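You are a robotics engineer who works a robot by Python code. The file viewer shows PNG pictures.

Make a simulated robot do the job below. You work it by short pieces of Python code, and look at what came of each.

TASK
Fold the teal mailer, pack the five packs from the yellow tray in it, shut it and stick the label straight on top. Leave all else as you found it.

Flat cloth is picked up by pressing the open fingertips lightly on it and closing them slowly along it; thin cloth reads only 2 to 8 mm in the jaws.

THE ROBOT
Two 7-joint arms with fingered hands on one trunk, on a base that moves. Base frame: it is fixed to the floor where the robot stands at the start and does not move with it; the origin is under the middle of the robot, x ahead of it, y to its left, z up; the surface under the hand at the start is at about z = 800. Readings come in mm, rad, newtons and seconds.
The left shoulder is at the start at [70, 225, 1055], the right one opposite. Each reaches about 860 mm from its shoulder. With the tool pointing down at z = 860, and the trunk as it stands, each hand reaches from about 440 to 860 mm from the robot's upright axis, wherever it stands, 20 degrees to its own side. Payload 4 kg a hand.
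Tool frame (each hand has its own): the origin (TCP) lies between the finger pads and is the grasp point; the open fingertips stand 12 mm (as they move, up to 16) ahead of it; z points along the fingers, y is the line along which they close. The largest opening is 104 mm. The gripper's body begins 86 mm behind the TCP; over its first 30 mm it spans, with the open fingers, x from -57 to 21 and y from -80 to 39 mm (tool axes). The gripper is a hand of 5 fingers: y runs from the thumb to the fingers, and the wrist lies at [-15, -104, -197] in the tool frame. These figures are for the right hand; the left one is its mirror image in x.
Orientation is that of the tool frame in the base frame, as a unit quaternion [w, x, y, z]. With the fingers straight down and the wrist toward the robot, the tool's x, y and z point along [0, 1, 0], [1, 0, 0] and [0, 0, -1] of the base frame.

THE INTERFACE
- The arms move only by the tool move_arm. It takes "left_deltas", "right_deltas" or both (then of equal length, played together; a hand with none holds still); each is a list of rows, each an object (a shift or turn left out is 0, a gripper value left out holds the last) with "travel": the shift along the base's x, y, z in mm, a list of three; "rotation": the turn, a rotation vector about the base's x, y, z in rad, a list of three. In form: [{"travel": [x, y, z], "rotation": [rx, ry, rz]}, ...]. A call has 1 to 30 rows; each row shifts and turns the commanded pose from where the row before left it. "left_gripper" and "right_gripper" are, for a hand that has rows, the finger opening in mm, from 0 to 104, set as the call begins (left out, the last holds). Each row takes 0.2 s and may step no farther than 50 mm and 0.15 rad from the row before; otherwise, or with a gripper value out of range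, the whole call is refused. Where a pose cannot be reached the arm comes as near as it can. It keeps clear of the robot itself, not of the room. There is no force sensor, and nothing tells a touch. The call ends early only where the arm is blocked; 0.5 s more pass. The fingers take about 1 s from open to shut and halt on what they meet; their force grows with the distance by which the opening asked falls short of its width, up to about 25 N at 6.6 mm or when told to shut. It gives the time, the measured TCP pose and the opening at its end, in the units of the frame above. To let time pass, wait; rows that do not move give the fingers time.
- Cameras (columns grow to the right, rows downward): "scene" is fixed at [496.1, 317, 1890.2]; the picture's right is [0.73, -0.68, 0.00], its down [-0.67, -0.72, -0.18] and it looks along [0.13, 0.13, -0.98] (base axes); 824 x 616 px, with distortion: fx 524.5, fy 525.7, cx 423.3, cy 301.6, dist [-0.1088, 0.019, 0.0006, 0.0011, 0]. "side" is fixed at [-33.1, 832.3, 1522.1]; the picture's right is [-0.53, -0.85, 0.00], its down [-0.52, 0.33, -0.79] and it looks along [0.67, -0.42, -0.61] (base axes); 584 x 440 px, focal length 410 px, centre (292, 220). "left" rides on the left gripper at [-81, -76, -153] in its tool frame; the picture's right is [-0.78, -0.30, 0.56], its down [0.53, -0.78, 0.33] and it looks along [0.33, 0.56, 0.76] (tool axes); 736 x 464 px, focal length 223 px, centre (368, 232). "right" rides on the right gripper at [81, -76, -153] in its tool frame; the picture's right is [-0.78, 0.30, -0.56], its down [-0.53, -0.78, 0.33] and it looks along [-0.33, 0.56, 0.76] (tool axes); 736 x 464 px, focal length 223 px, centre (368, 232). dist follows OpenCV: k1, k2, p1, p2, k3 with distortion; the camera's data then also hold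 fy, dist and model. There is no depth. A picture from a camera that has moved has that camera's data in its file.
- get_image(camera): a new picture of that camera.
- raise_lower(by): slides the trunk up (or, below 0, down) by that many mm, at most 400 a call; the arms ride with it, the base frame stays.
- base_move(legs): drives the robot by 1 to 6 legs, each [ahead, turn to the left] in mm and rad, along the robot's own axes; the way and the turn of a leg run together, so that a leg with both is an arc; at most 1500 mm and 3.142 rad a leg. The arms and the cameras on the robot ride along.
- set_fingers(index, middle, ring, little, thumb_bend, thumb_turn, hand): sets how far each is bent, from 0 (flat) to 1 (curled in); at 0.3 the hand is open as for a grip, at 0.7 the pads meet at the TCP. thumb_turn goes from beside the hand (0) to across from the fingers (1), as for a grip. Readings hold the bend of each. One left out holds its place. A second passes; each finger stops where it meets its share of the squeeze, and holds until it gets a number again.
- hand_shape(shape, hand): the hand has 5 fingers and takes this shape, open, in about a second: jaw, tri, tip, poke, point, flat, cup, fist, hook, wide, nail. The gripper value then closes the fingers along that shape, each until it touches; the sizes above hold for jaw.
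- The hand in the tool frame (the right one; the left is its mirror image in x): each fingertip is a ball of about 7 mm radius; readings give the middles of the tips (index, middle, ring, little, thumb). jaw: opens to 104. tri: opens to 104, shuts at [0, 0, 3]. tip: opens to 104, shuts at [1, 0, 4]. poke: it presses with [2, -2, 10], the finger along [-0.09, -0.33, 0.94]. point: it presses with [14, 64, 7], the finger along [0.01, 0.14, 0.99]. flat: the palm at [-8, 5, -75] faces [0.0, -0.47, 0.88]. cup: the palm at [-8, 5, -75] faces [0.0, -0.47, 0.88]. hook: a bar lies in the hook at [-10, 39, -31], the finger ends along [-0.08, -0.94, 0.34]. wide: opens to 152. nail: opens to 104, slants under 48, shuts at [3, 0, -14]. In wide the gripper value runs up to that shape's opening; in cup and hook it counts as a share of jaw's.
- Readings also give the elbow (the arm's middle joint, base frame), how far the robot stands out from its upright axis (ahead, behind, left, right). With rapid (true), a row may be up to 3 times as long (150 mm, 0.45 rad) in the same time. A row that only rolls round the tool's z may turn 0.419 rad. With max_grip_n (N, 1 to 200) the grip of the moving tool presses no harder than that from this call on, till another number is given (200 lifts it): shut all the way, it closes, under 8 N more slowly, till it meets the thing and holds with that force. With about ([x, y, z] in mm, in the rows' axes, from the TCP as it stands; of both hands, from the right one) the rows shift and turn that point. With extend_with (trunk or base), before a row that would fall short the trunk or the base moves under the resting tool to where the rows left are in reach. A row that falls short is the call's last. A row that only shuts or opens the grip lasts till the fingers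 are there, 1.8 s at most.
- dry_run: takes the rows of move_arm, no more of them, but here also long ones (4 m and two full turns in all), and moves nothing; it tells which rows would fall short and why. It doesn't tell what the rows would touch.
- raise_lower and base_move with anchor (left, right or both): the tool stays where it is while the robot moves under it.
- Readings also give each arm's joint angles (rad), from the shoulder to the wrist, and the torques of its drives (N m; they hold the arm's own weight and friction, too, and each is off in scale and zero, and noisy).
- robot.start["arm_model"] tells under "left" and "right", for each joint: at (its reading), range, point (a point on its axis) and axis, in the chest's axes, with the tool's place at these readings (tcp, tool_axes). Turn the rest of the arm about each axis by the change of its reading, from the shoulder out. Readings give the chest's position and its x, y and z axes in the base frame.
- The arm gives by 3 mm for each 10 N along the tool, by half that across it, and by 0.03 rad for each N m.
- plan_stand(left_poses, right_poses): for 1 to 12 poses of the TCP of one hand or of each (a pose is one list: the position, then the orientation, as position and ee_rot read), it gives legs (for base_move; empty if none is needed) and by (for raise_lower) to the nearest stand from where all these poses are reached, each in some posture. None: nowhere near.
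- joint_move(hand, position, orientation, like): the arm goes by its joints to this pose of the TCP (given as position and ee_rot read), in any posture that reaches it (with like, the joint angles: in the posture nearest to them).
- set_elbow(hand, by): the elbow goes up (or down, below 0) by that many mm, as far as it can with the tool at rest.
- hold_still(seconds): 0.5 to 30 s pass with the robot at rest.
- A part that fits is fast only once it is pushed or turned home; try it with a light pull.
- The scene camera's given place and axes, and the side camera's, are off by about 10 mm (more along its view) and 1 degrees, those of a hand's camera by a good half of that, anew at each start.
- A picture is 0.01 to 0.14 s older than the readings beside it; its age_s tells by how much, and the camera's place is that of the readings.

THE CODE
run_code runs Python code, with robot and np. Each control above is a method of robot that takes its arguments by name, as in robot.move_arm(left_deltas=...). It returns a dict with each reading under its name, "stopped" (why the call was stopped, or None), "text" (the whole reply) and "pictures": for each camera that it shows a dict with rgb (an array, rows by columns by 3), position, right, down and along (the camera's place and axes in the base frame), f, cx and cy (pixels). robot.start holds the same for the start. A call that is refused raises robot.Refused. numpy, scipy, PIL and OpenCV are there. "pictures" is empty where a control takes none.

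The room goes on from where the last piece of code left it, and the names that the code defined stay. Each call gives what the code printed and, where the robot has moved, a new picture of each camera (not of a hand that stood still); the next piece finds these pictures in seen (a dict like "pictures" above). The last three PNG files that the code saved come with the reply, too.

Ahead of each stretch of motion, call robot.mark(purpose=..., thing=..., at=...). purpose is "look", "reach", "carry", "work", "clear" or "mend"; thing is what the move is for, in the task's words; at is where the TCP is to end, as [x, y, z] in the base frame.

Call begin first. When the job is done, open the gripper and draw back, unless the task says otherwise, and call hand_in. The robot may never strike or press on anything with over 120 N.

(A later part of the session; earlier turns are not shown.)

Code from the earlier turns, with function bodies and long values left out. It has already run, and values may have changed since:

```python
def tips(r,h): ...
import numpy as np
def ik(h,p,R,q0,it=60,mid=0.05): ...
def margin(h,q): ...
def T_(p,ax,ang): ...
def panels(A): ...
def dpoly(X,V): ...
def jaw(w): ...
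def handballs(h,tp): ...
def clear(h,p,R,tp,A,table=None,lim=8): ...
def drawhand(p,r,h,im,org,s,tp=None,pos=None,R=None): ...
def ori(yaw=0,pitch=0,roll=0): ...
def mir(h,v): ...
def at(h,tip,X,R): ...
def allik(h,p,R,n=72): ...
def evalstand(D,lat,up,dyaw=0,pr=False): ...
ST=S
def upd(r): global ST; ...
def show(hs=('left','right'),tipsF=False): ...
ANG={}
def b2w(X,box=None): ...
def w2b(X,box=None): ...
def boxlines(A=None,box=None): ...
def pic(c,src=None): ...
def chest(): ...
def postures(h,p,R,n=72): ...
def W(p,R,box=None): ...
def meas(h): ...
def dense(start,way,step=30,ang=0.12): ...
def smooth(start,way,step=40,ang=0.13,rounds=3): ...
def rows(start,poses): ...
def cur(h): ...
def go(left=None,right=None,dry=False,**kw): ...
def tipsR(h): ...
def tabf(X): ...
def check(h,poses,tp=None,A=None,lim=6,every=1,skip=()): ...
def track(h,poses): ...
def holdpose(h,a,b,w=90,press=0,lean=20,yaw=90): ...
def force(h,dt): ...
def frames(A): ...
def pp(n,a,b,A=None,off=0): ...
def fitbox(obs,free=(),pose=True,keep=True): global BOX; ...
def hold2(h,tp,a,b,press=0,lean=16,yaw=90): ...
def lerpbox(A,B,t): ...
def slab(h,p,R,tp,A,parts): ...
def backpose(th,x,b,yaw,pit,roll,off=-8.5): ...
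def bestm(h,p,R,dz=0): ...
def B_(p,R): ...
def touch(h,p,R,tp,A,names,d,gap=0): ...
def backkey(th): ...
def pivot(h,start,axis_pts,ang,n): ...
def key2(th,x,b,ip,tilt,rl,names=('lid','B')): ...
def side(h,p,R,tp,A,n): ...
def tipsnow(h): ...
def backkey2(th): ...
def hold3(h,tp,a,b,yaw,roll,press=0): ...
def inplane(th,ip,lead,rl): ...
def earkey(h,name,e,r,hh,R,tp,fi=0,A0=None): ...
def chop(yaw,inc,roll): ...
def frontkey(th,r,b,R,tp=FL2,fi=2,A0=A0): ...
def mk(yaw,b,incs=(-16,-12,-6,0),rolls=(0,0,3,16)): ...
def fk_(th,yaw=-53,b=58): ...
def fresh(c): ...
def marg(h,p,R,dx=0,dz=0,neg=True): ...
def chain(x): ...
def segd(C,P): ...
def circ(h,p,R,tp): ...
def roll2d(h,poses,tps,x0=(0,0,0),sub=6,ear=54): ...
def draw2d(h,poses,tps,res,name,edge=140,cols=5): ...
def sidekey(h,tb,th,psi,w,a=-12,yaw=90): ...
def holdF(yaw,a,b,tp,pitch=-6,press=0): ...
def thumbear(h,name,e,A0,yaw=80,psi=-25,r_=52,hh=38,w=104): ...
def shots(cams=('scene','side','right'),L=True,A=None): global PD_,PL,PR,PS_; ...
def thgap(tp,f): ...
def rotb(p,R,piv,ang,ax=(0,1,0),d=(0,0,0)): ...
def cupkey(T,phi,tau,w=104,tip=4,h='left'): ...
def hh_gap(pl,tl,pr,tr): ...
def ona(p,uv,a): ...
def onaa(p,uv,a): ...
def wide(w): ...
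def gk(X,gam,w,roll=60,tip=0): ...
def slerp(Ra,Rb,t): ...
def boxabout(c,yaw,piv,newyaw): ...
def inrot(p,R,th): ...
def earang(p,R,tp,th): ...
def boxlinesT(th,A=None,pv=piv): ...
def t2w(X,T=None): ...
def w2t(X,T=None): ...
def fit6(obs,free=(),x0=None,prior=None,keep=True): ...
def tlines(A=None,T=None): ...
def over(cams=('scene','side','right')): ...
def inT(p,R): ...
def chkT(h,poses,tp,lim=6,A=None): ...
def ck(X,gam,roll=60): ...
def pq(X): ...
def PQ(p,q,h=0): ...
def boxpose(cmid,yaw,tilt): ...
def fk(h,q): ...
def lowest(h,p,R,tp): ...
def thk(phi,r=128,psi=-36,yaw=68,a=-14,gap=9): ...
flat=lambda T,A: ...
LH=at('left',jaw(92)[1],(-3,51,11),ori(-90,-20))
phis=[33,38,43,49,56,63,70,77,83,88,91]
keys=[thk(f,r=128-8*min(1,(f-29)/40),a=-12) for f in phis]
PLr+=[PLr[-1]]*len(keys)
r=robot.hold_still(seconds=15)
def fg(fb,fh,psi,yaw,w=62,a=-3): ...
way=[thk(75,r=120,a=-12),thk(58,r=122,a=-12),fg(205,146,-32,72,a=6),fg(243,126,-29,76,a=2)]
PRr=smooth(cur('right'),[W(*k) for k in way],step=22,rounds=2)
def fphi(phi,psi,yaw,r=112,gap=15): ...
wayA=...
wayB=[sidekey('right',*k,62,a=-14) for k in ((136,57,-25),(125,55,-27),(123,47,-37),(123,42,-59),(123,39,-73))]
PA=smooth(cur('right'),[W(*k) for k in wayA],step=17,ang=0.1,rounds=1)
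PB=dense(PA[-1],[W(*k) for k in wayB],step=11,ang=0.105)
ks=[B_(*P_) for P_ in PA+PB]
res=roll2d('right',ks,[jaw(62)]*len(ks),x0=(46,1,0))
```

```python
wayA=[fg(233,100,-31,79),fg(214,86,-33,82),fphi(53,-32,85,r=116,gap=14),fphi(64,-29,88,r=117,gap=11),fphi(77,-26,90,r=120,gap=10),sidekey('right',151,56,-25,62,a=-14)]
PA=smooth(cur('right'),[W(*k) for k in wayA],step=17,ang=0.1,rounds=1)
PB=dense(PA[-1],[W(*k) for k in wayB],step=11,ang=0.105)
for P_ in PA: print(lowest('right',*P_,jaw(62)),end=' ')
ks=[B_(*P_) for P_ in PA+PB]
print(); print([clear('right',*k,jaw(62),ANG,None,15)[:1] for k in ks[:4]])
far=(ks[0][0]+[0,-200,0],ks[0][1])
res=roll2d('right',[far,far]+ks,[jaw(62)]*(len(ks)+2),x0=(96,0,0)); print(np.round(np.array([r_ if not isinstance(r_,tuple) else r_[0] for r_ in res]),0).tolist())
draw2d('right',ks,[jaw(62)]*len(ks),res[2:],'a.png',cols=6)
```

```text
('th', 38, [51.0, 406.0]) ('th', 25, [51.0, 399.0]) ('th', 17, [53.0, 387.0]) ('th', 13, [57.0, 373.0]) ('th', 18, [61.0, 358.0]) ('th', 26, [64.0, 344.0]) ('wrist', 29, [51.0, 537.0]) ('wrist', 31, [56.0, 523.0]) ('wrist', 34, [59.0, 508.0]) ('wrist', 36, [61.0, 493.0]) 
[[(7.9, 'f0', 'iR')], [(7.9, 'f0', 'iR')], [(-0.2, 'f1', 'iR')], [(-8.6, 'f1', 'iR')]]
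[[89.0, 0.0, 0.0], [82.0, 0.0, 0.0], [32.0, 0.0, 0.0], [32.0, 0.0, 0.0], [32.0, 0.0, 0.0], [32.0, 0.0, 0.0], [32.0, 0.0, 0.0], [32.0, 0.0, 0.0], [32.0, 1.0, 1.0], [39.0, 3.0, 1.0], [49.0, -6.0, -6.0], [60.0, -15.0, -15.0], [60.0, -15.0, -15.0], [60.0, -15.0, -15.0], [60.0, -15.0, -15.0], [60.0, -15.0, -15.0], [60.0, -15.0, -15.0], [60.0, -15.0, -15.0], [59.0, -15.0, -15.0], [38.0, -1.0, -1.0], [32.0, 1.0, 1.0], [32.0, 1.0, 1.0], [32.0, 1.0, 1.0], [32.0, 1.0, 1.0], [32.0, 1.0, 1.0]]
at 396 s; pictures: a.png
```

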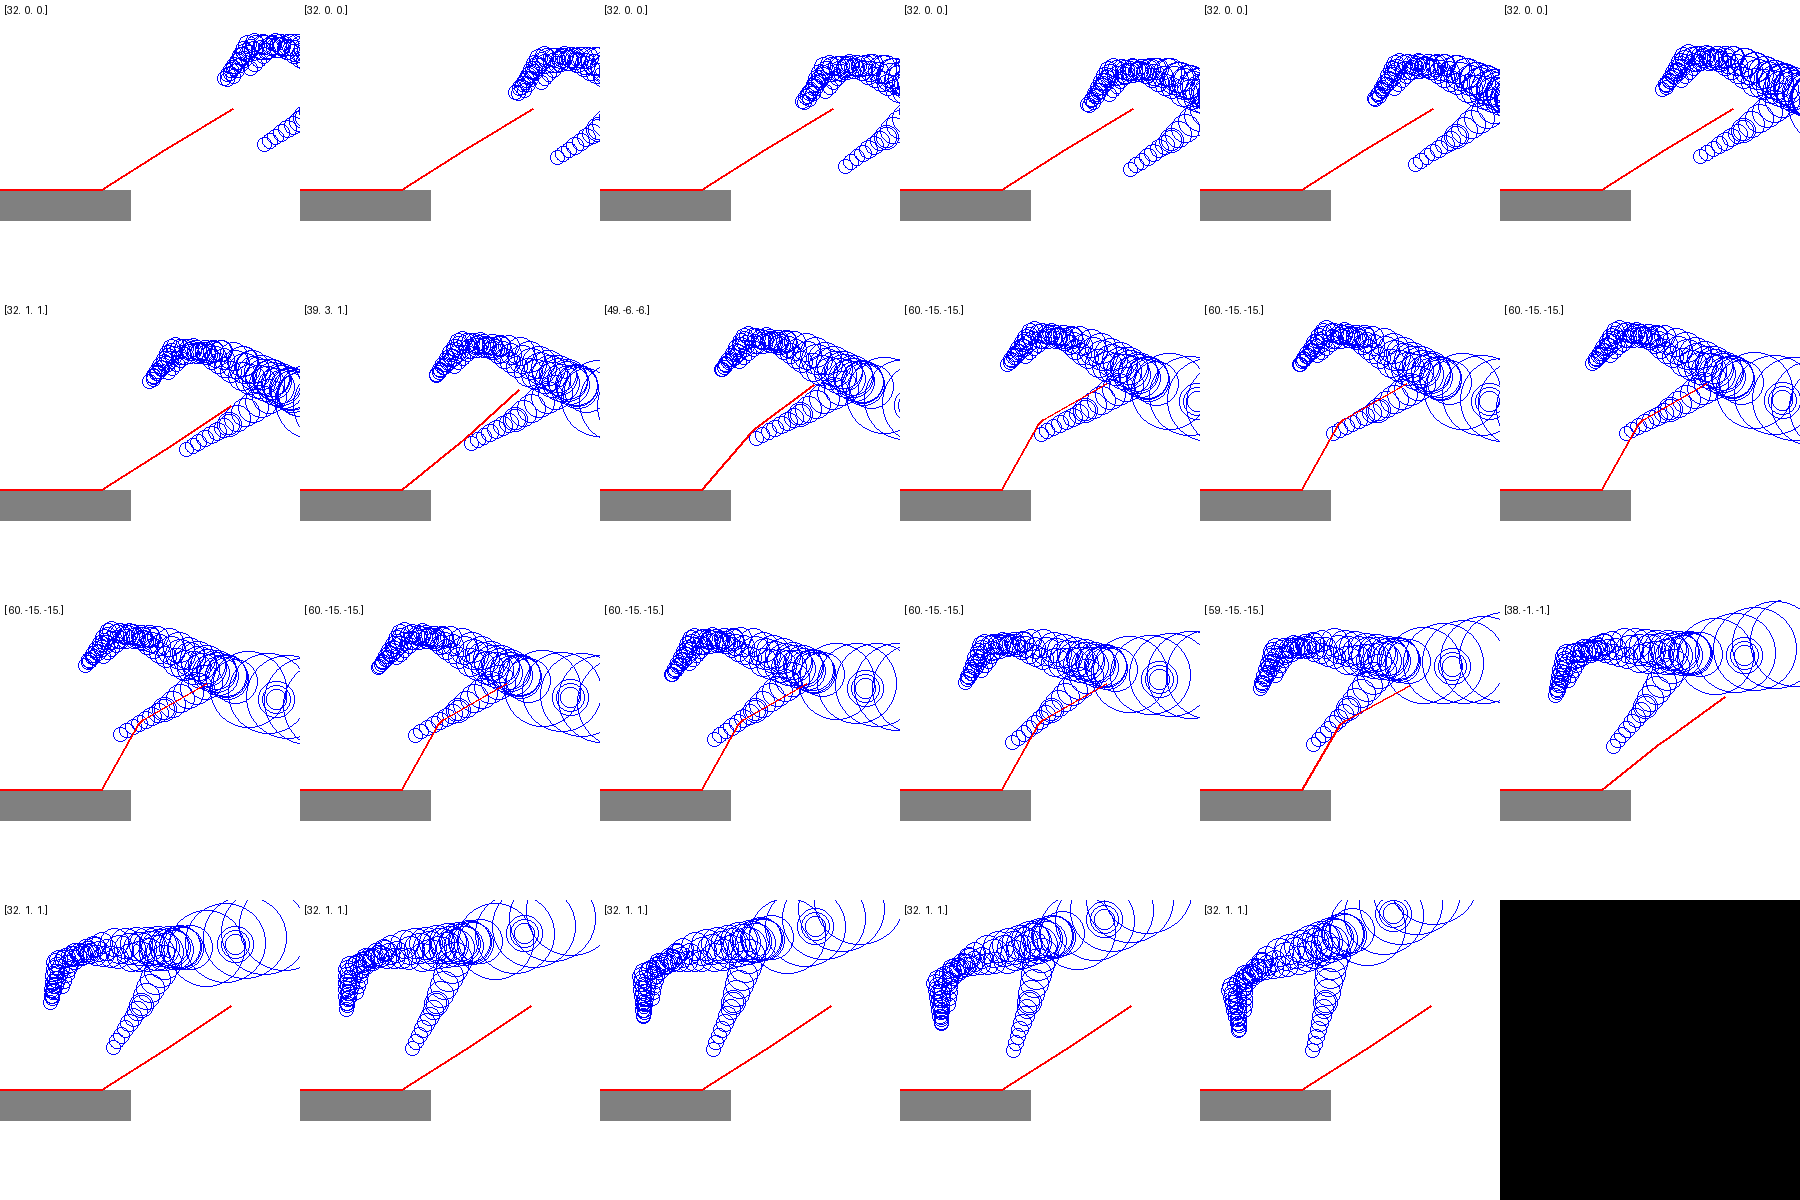

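```python
wayA=[fg(240,98,-31,79),fg(214,84,-33,82),fphi(53,-32,85,r=116,gap=14),fphi(64,-29,88,r=117,gap=11),fphi(77,-26,90,r=120,gap=10),sidekey('right',151,56,-25,62,a=-14)]
PA=smooth(cur('right'),[W(*k) for k in wayA],step=16,ang=0.1,rounds=1)
PB=dense(PA[-1],[W(*k) for k in wayB],step=11,ang=0.105)
ks=[B_(*P_) for P_ in PA+PB]
for k in ks[:len(PA)]:
    f=next((f for f in range(100,44,-1) if [c for c in clear('right',*k,jaw(62),dict(ANG,oR=f),None,0.5) if c[2] in('iR','oR')]),None)
    print((k[0]+jaw(62)@k[1].T)[[1,4]].round(0).tolist(),f,clear('right',*k,jaw(62),dict(ANG,oR=(f or 45)+1),None,15)[:3])
i0=6
res=roll2d('right',ks[i0:],[jaw(62)]*(len(ks)-i0),x0=(75,0,0)); print(np.round(np.array([r_ if not isinstance(r_,tuple) else r_[0] for r_ in res]),0).tolist())
draw2d('right',ks[i0:],[jaw(62)]*(len(ks)-i0),res,'a.png',cols=6)
```

```text
[[-1.0, -241.0, 111.0], [-20.0, -278.0, 45.0]] None [(11.9, 'f0', 'iR')]
[[-3.0, -235.0, 97.0], [-21.0, -274.0, 32.0]] None [(13.2, 'f0', 'iR'), (14.8, 'f1', 'iR')]
[[-3.0, -223.0, 89.0], [-20.0, -263.0, 24.0]] None [(6.9, 'f1', 'iR'), (8.0, 'f0', 'iR'), (11.0, 'f2', 'iR')]
[[-3.0, -208.0, 84.0], [-19.0, -249.0, 20.0]] 47 [(0.8, 'f1', 'iR'), (4.2, 'f0', 'iR'), (4.6, 'f2', 'iR')]
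[[-3.0, -194.0, 86.0], [-18.0, -235.0, 21.0]] 52 [(0.9, 'f1', 'iR'), (4.4, 'f2', 'iR'), (5.8, 'f0', 'iR')]
[[-3.0, -181.0, 94.0], [-16.0, -221.0, 28.0]] 57 [(1.1, 'f1', 'iR'), (2.3, 'f0', 'iR'), (3.9, 'f2', 'iR')]
[[-3.0, -170.0, 102.0], [-15.0, -208.0, 35.0]] 64 [(2.5, 'f0', 'iR'), (2.6, 'f1', 'iR'), (4.7, 'f2', 'iR')]
[[-3.0, -157.0, 110.0], [-14.0, -194.0, 42.0]] 70 [(0.6, 'f1', 'iR'), (0.9, 'f0', 'iR'), (3.0, 'f2', 'iR')]
[[-3.0, -144.0, 116.0], [-14.0, -180.0, 47.0]] 77 [(0.9, 'f1', 'iR'), (1.4, 'f0', 'iR'), (3.6, 'f2', 'iR')]
[[-3.0, -131.0, 121.0], [-14.0, -165.0, 52.0]] 84 [(1.4, 'f1', 'iR'), (1.9, 'f0', 'iR'), (4.4, 'f2', 'iR')]
[[-3.0, -117.0, 125.0], [-14.0, -151.0, 56.0]] 91 [(2.6, 'f1', 'iR'), (3.1, 'f0', 'iR'), (5.9, 'f2', 'iR')]
[[68.0, 0.0, 0.0], [39.0, 38.0, 35.0], [38.0, 43.0, 40.0], [50.0, 39.0, 36.0], [61.0, 34.0, 32.0], [68.0, 32.0, 30.0], [74.0, 29.0, 27.0], [79.0, 27.0, 25.0], [85.0, 25.0, 23.0], [85.0, 30.0, 28.0], [86.0, 36.0, 33.0], [86.0, 41.0, 38.0], [85.0, 46.0, 42.0], [85.0, 49.0, 46.0], [86.0, 53.0, 49.0], [85.0, 56.0, 52.0], [85.0, 58.0, 55.0], [86.0, 61.0, 57.0]]
at 396 s; pictures: a.png
```

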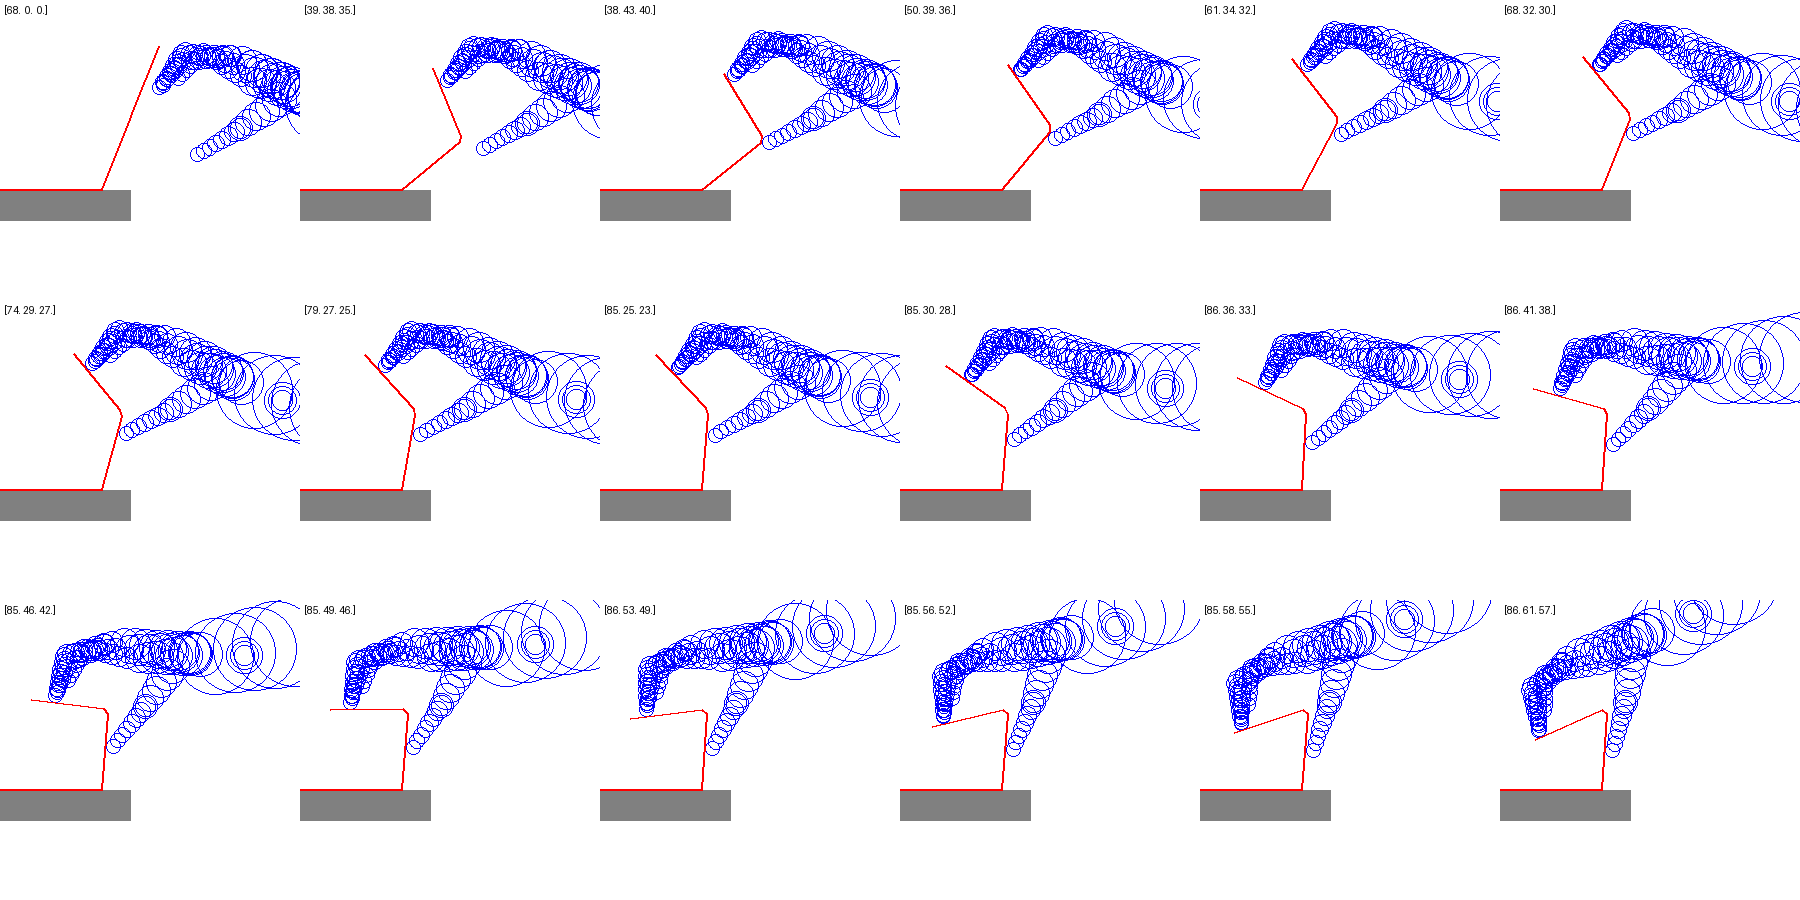

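```python
robot.mark(purpose='work',thing='right inner wall of the teal mailer',at=[float(x) for x in PB[-1][0]])
go(right=PA+PB[:3])
print(np.array([w2b(t) for t in tips(ST,'right')]).round(1))
ANG.update(oR=89,sR=17,iR=16,eFR=90,eBR=90)
shots(cams=('left','side','right'))
```

```text
right off target [ 0.2 -0.3 -0.2] turn [ 0.005 -0.002  0.003] w 60.9
[[ -20.   -94.7  125.3]
 [  -3.   -97.2  124. ]
 [  14.8  -99.1  127.9]
 [  28.5 -109.5  133.8]
 [ -14.  -129.9   54.7]]
at 399 s; pictures: scene, right, side, a.png, b.png, c.png
```

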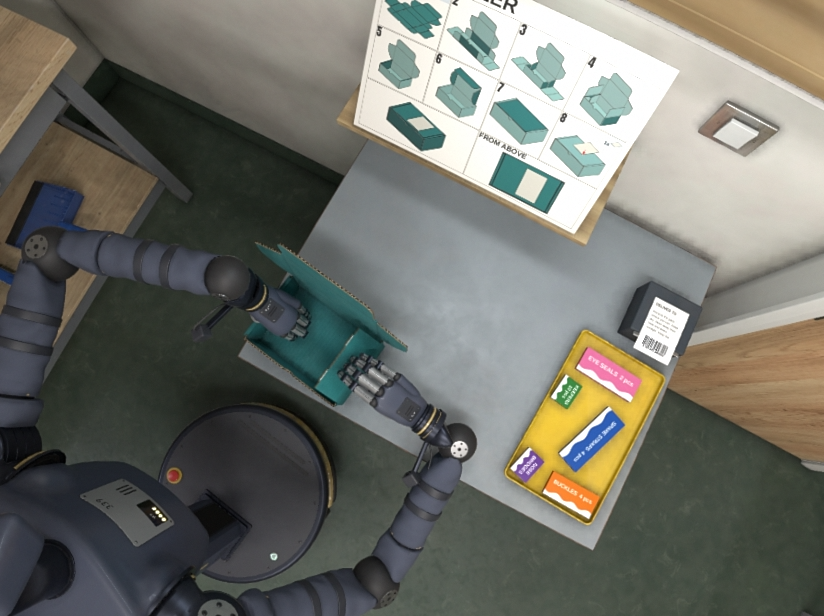

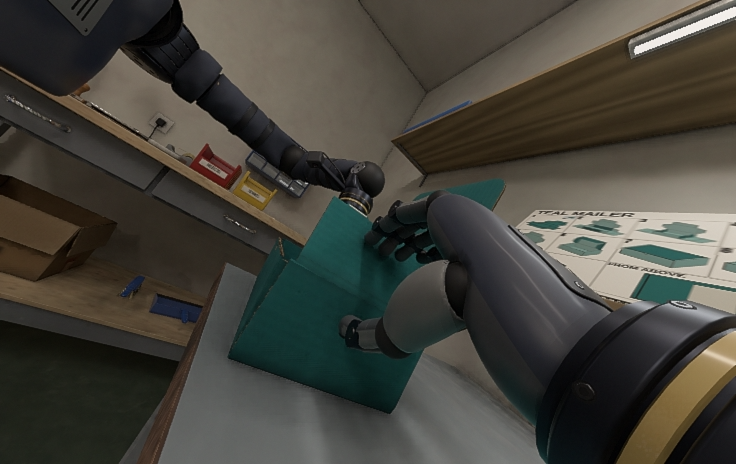

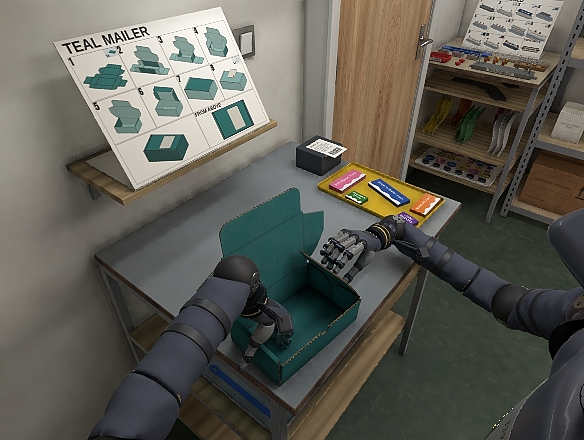

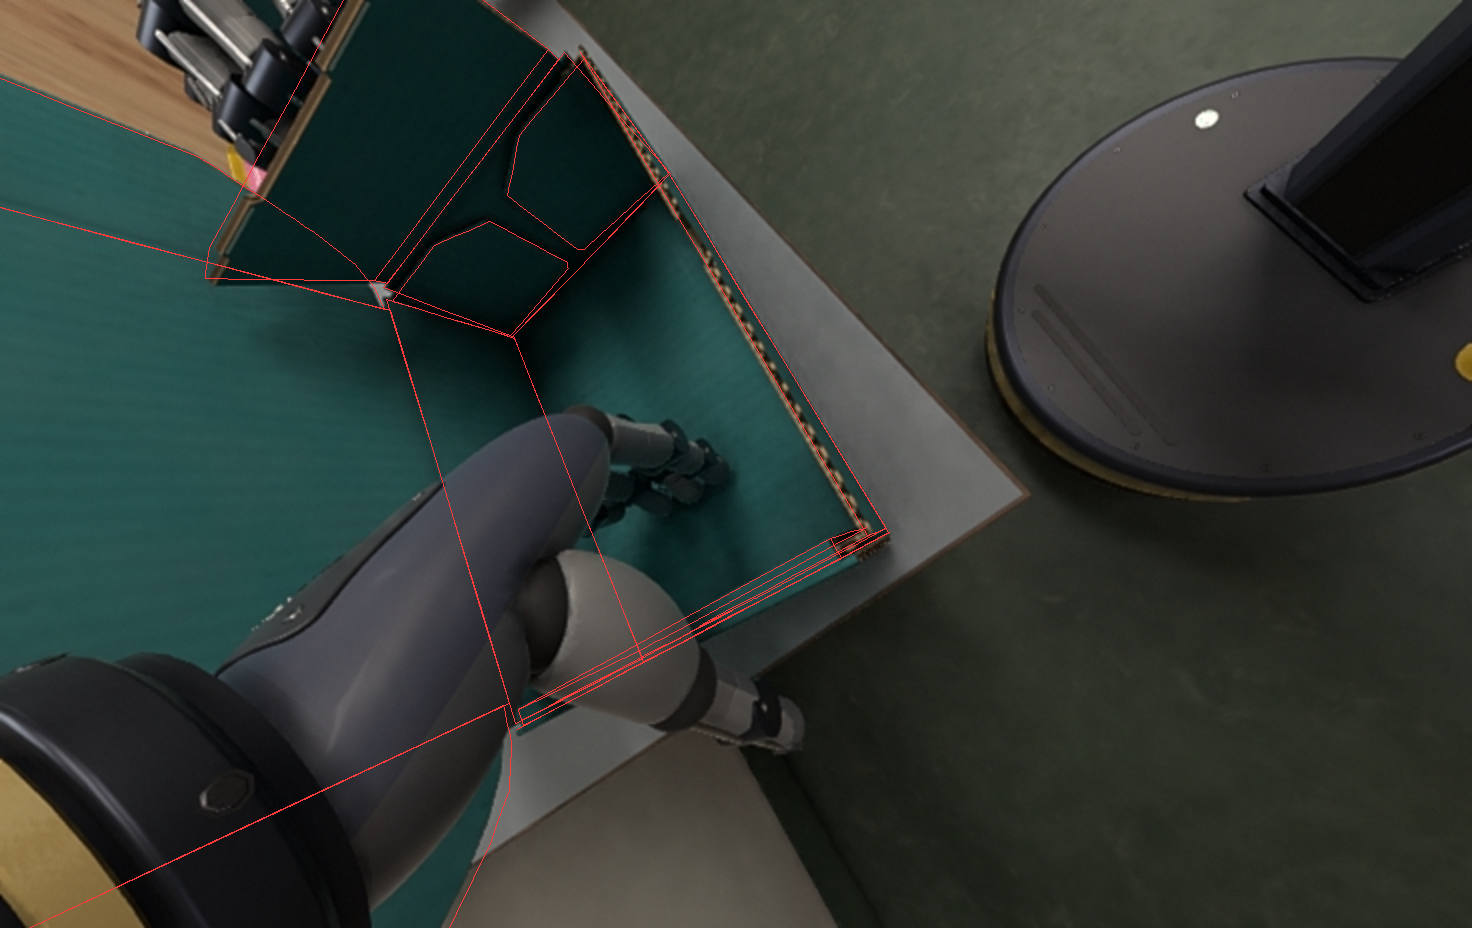

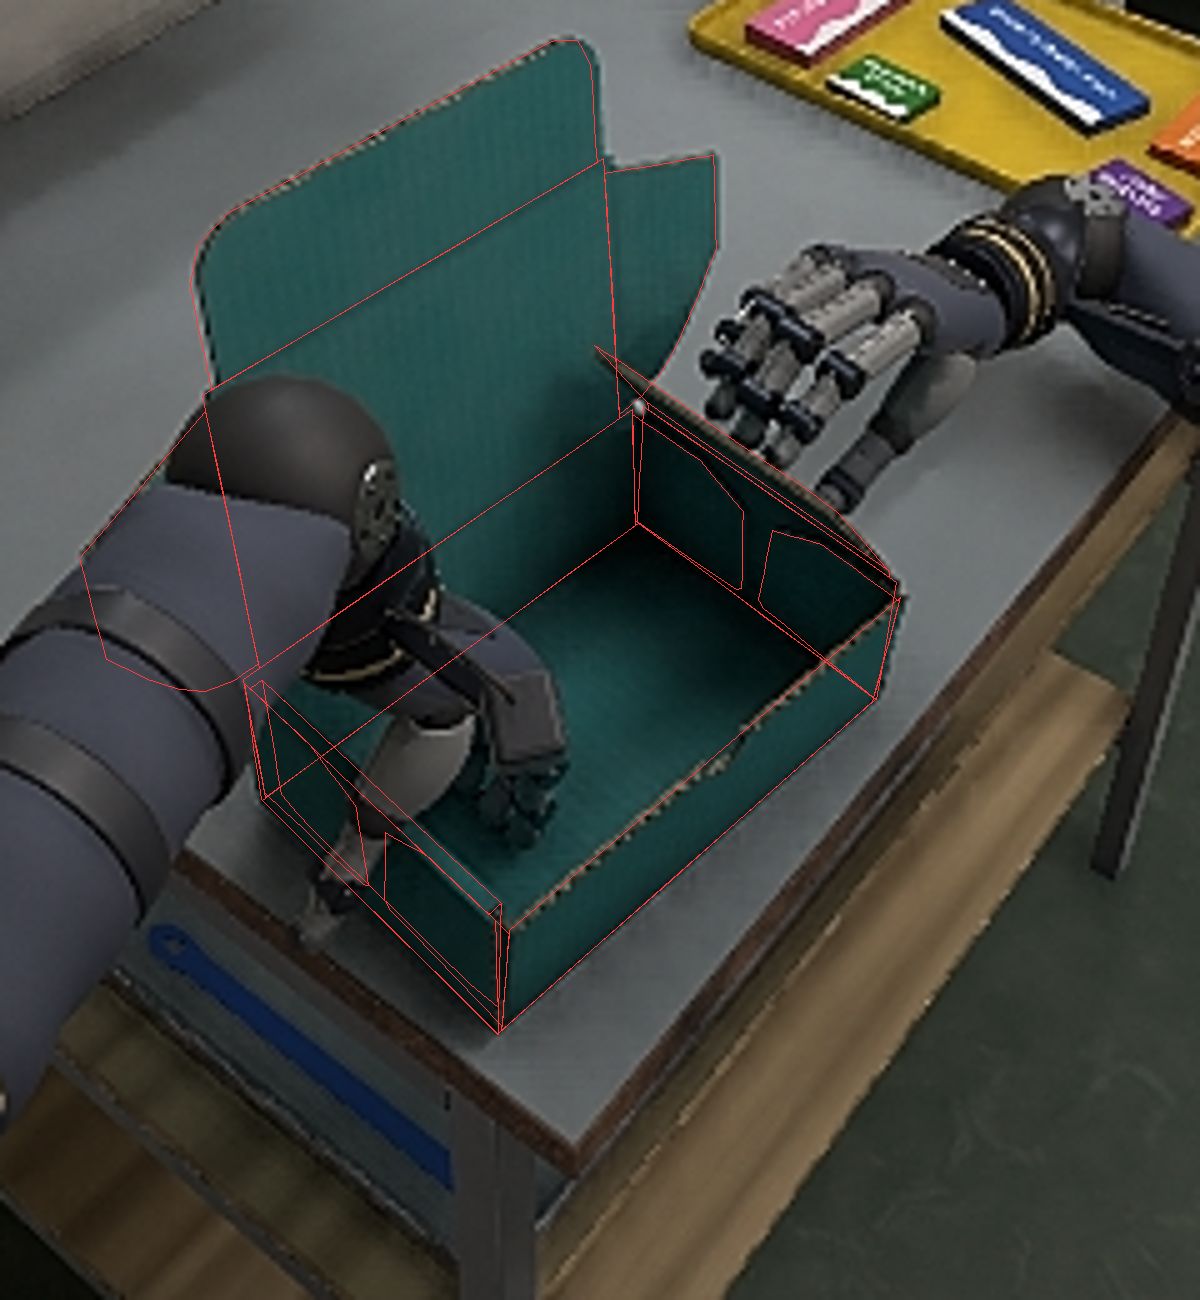

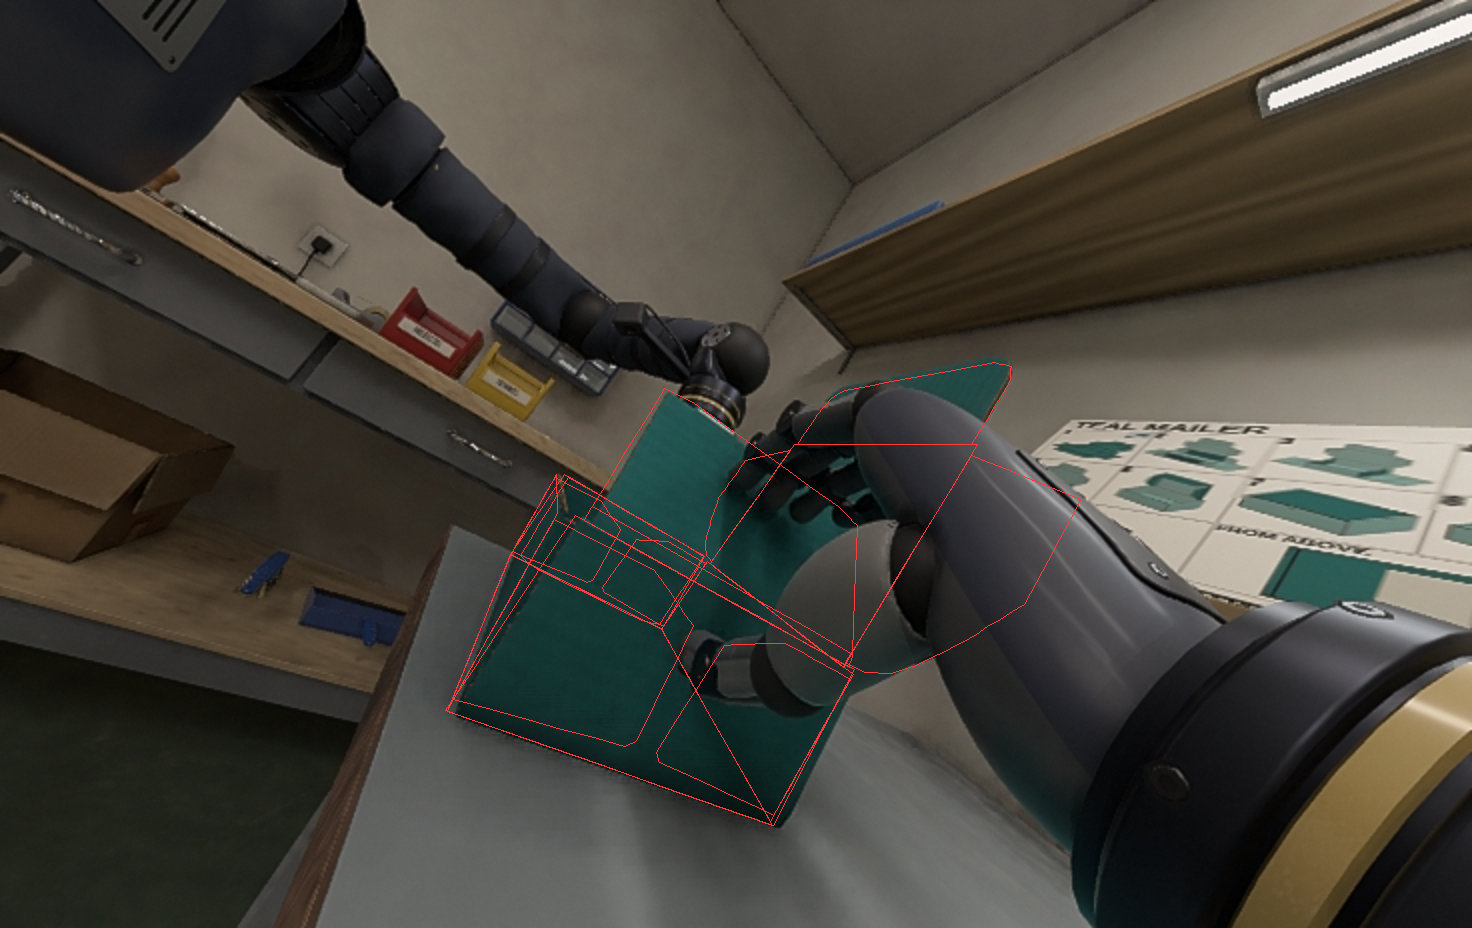

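```python
go(right=PB[3:])
print(np.array([w2b(t) for t in tips(ST,'right')]).round(1))
ANG.update(oR=89,sR=59,iR=57)
shots(cams=('left','side','scene'))
```

```text
right off target [-0.4  0.3  0.1] turn [-0.    -0.001 -0.002] w 60.3
[[ -20.4  -51.9   59.3]
 [  -3.2  -49.8   60.8]
 [  13.9  -55.4   62.5]
 [  27.5  -57.2   74. ]
 [ -14.7 -121.1   38.3]]
at 402 s; pictures: scene, right, side, a.png, b.png, c.png
```

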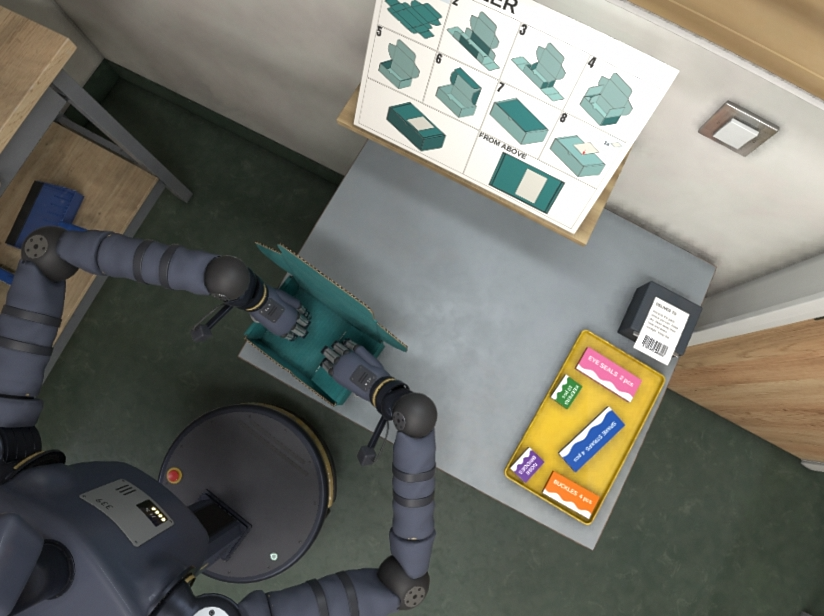

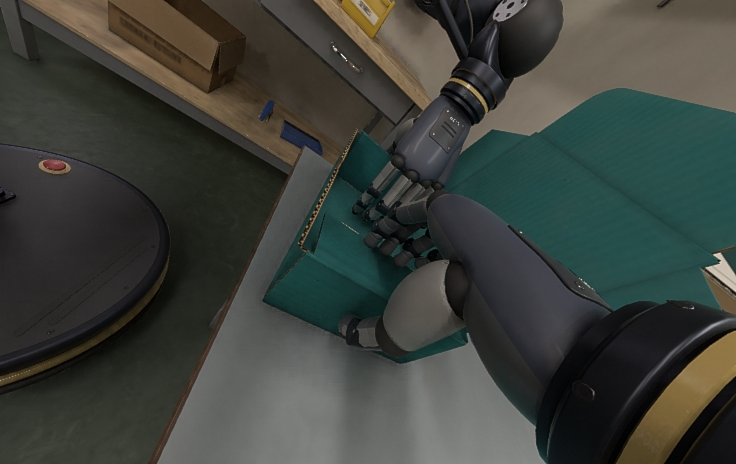

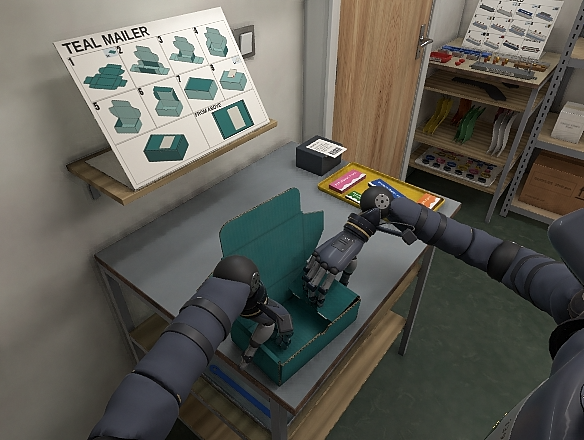

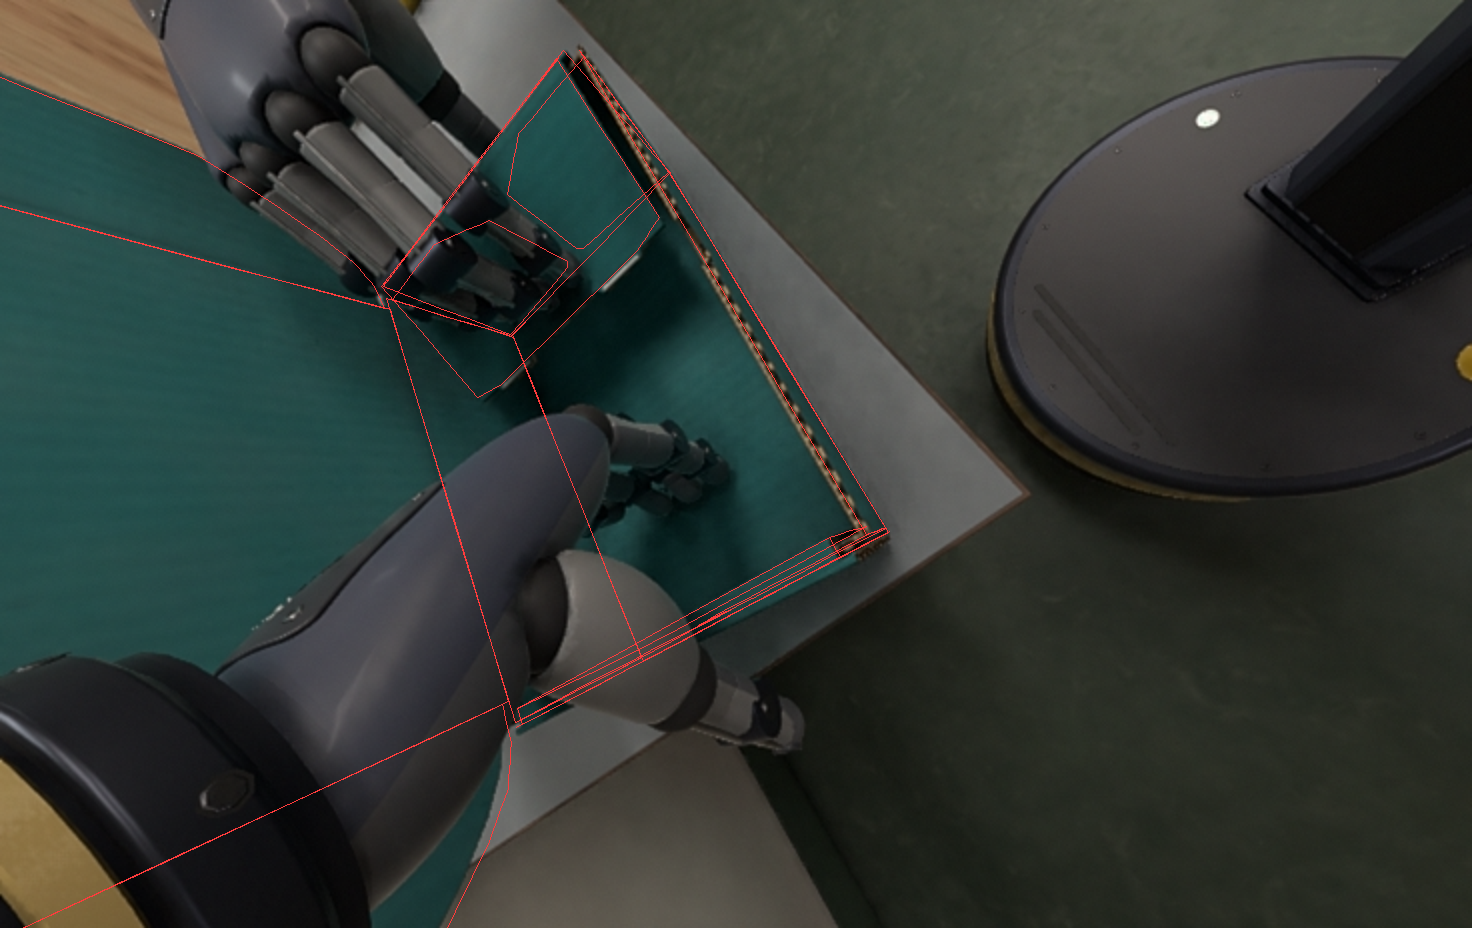

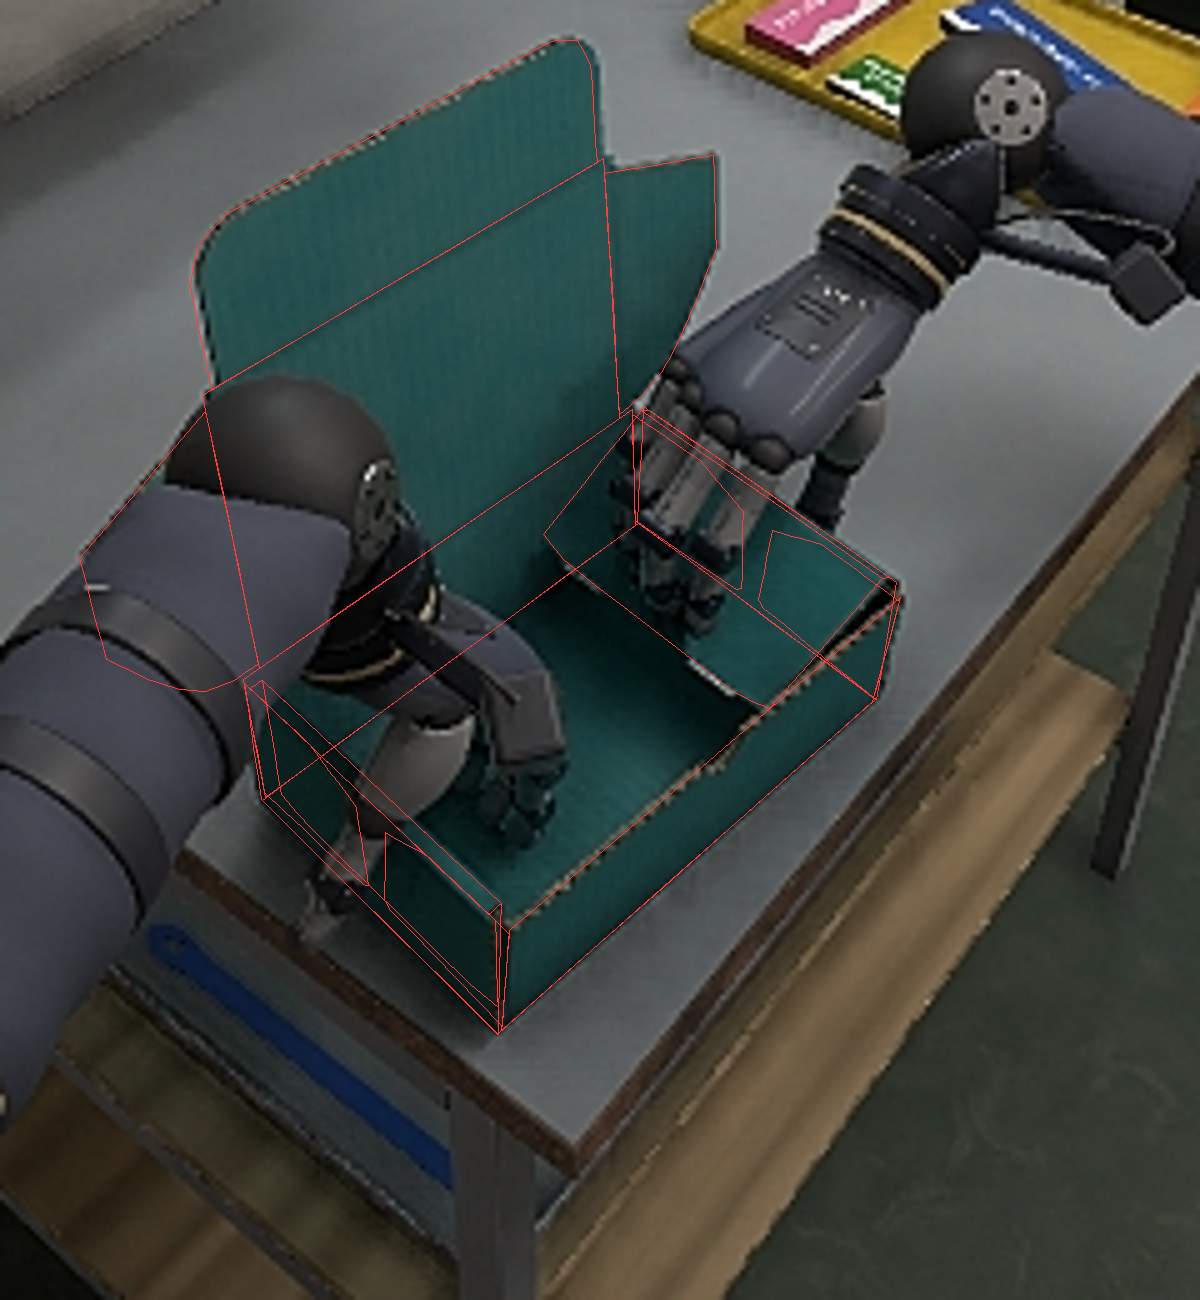

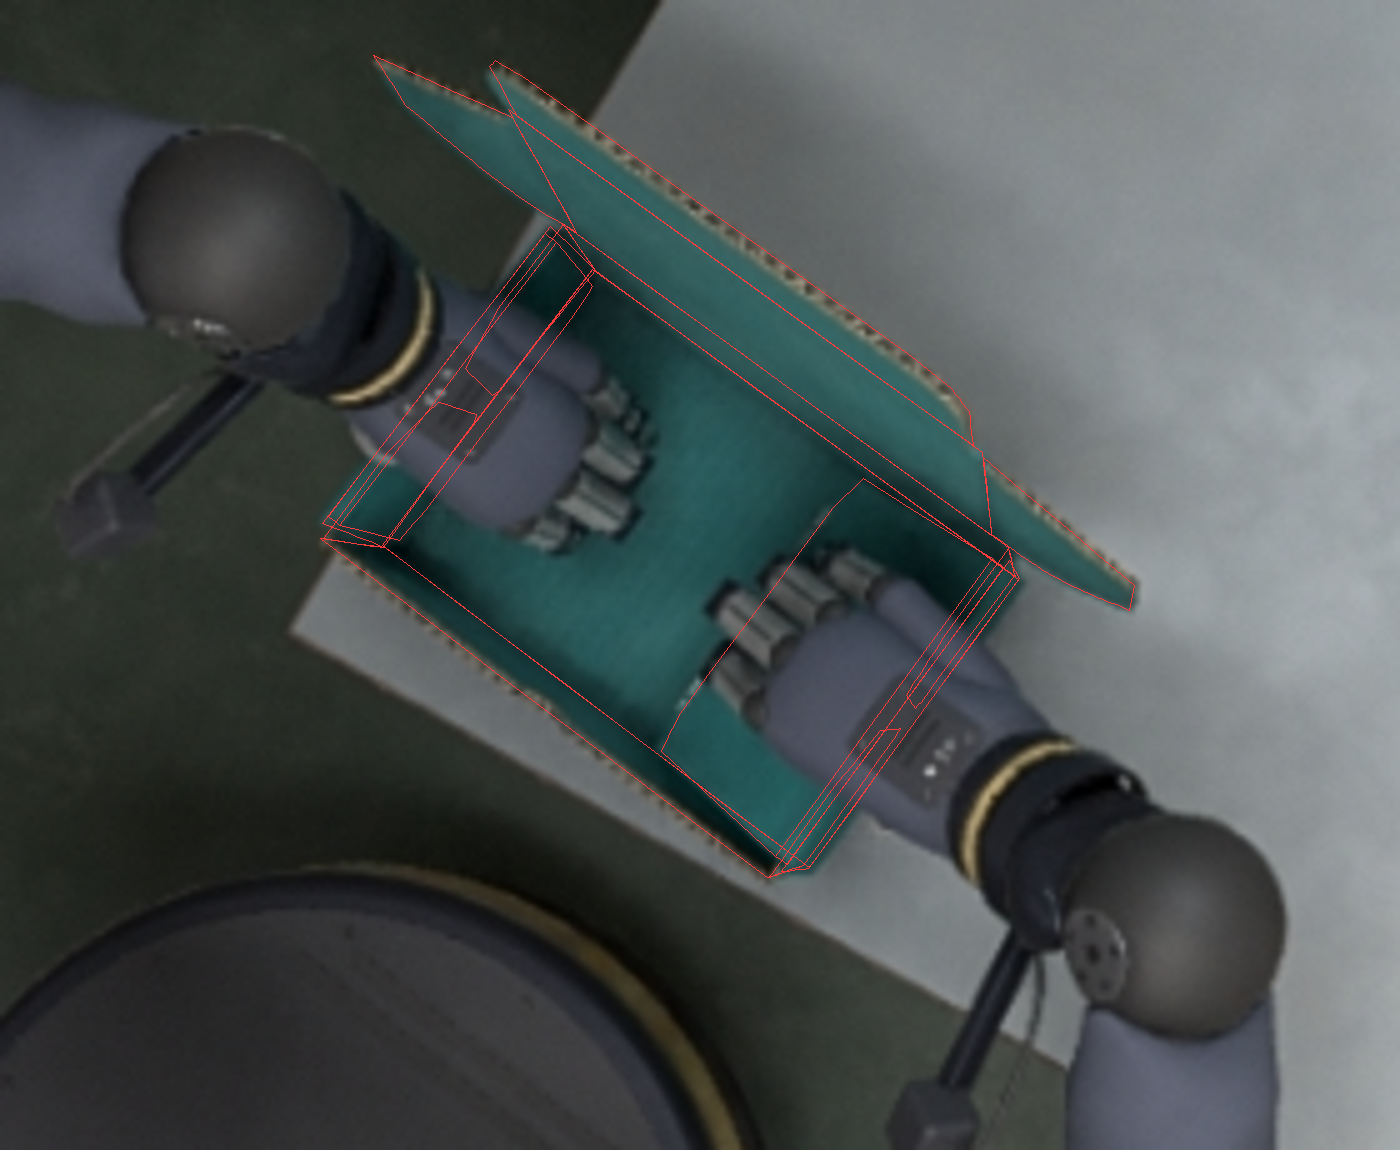

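```python
K32=sidekey('right',122,36,-85,32,a=-14)
Pq=dense(cur('right'),[W(*K32)],step=4.5,ang=0.05); print(len(Pq))
go(right=Pq,right_gripper=32,max_grip_n=25)
print(np.array([w2b(t) for t in tips(ST,'right')]).round(1))
ANG.update(oR=89,sR=76,iR=72)
shots(cams=('left','side','right'))
```

```text
5
right off target [-0.5  3.6 -0.4] turn [-0.    -0.005 -0.   ] w 43.1
[[ -19.2  -65.9   39.2]
 [  -2.7  -64.9   38.8]
 [  14.3  -65.7   43.1]
 [  28.9  -68.8   54.8]
 [ -13.1 -121.7   36. ]]
at 404 s; pictures: scene, right, side, a.png, b.png, c.png
```

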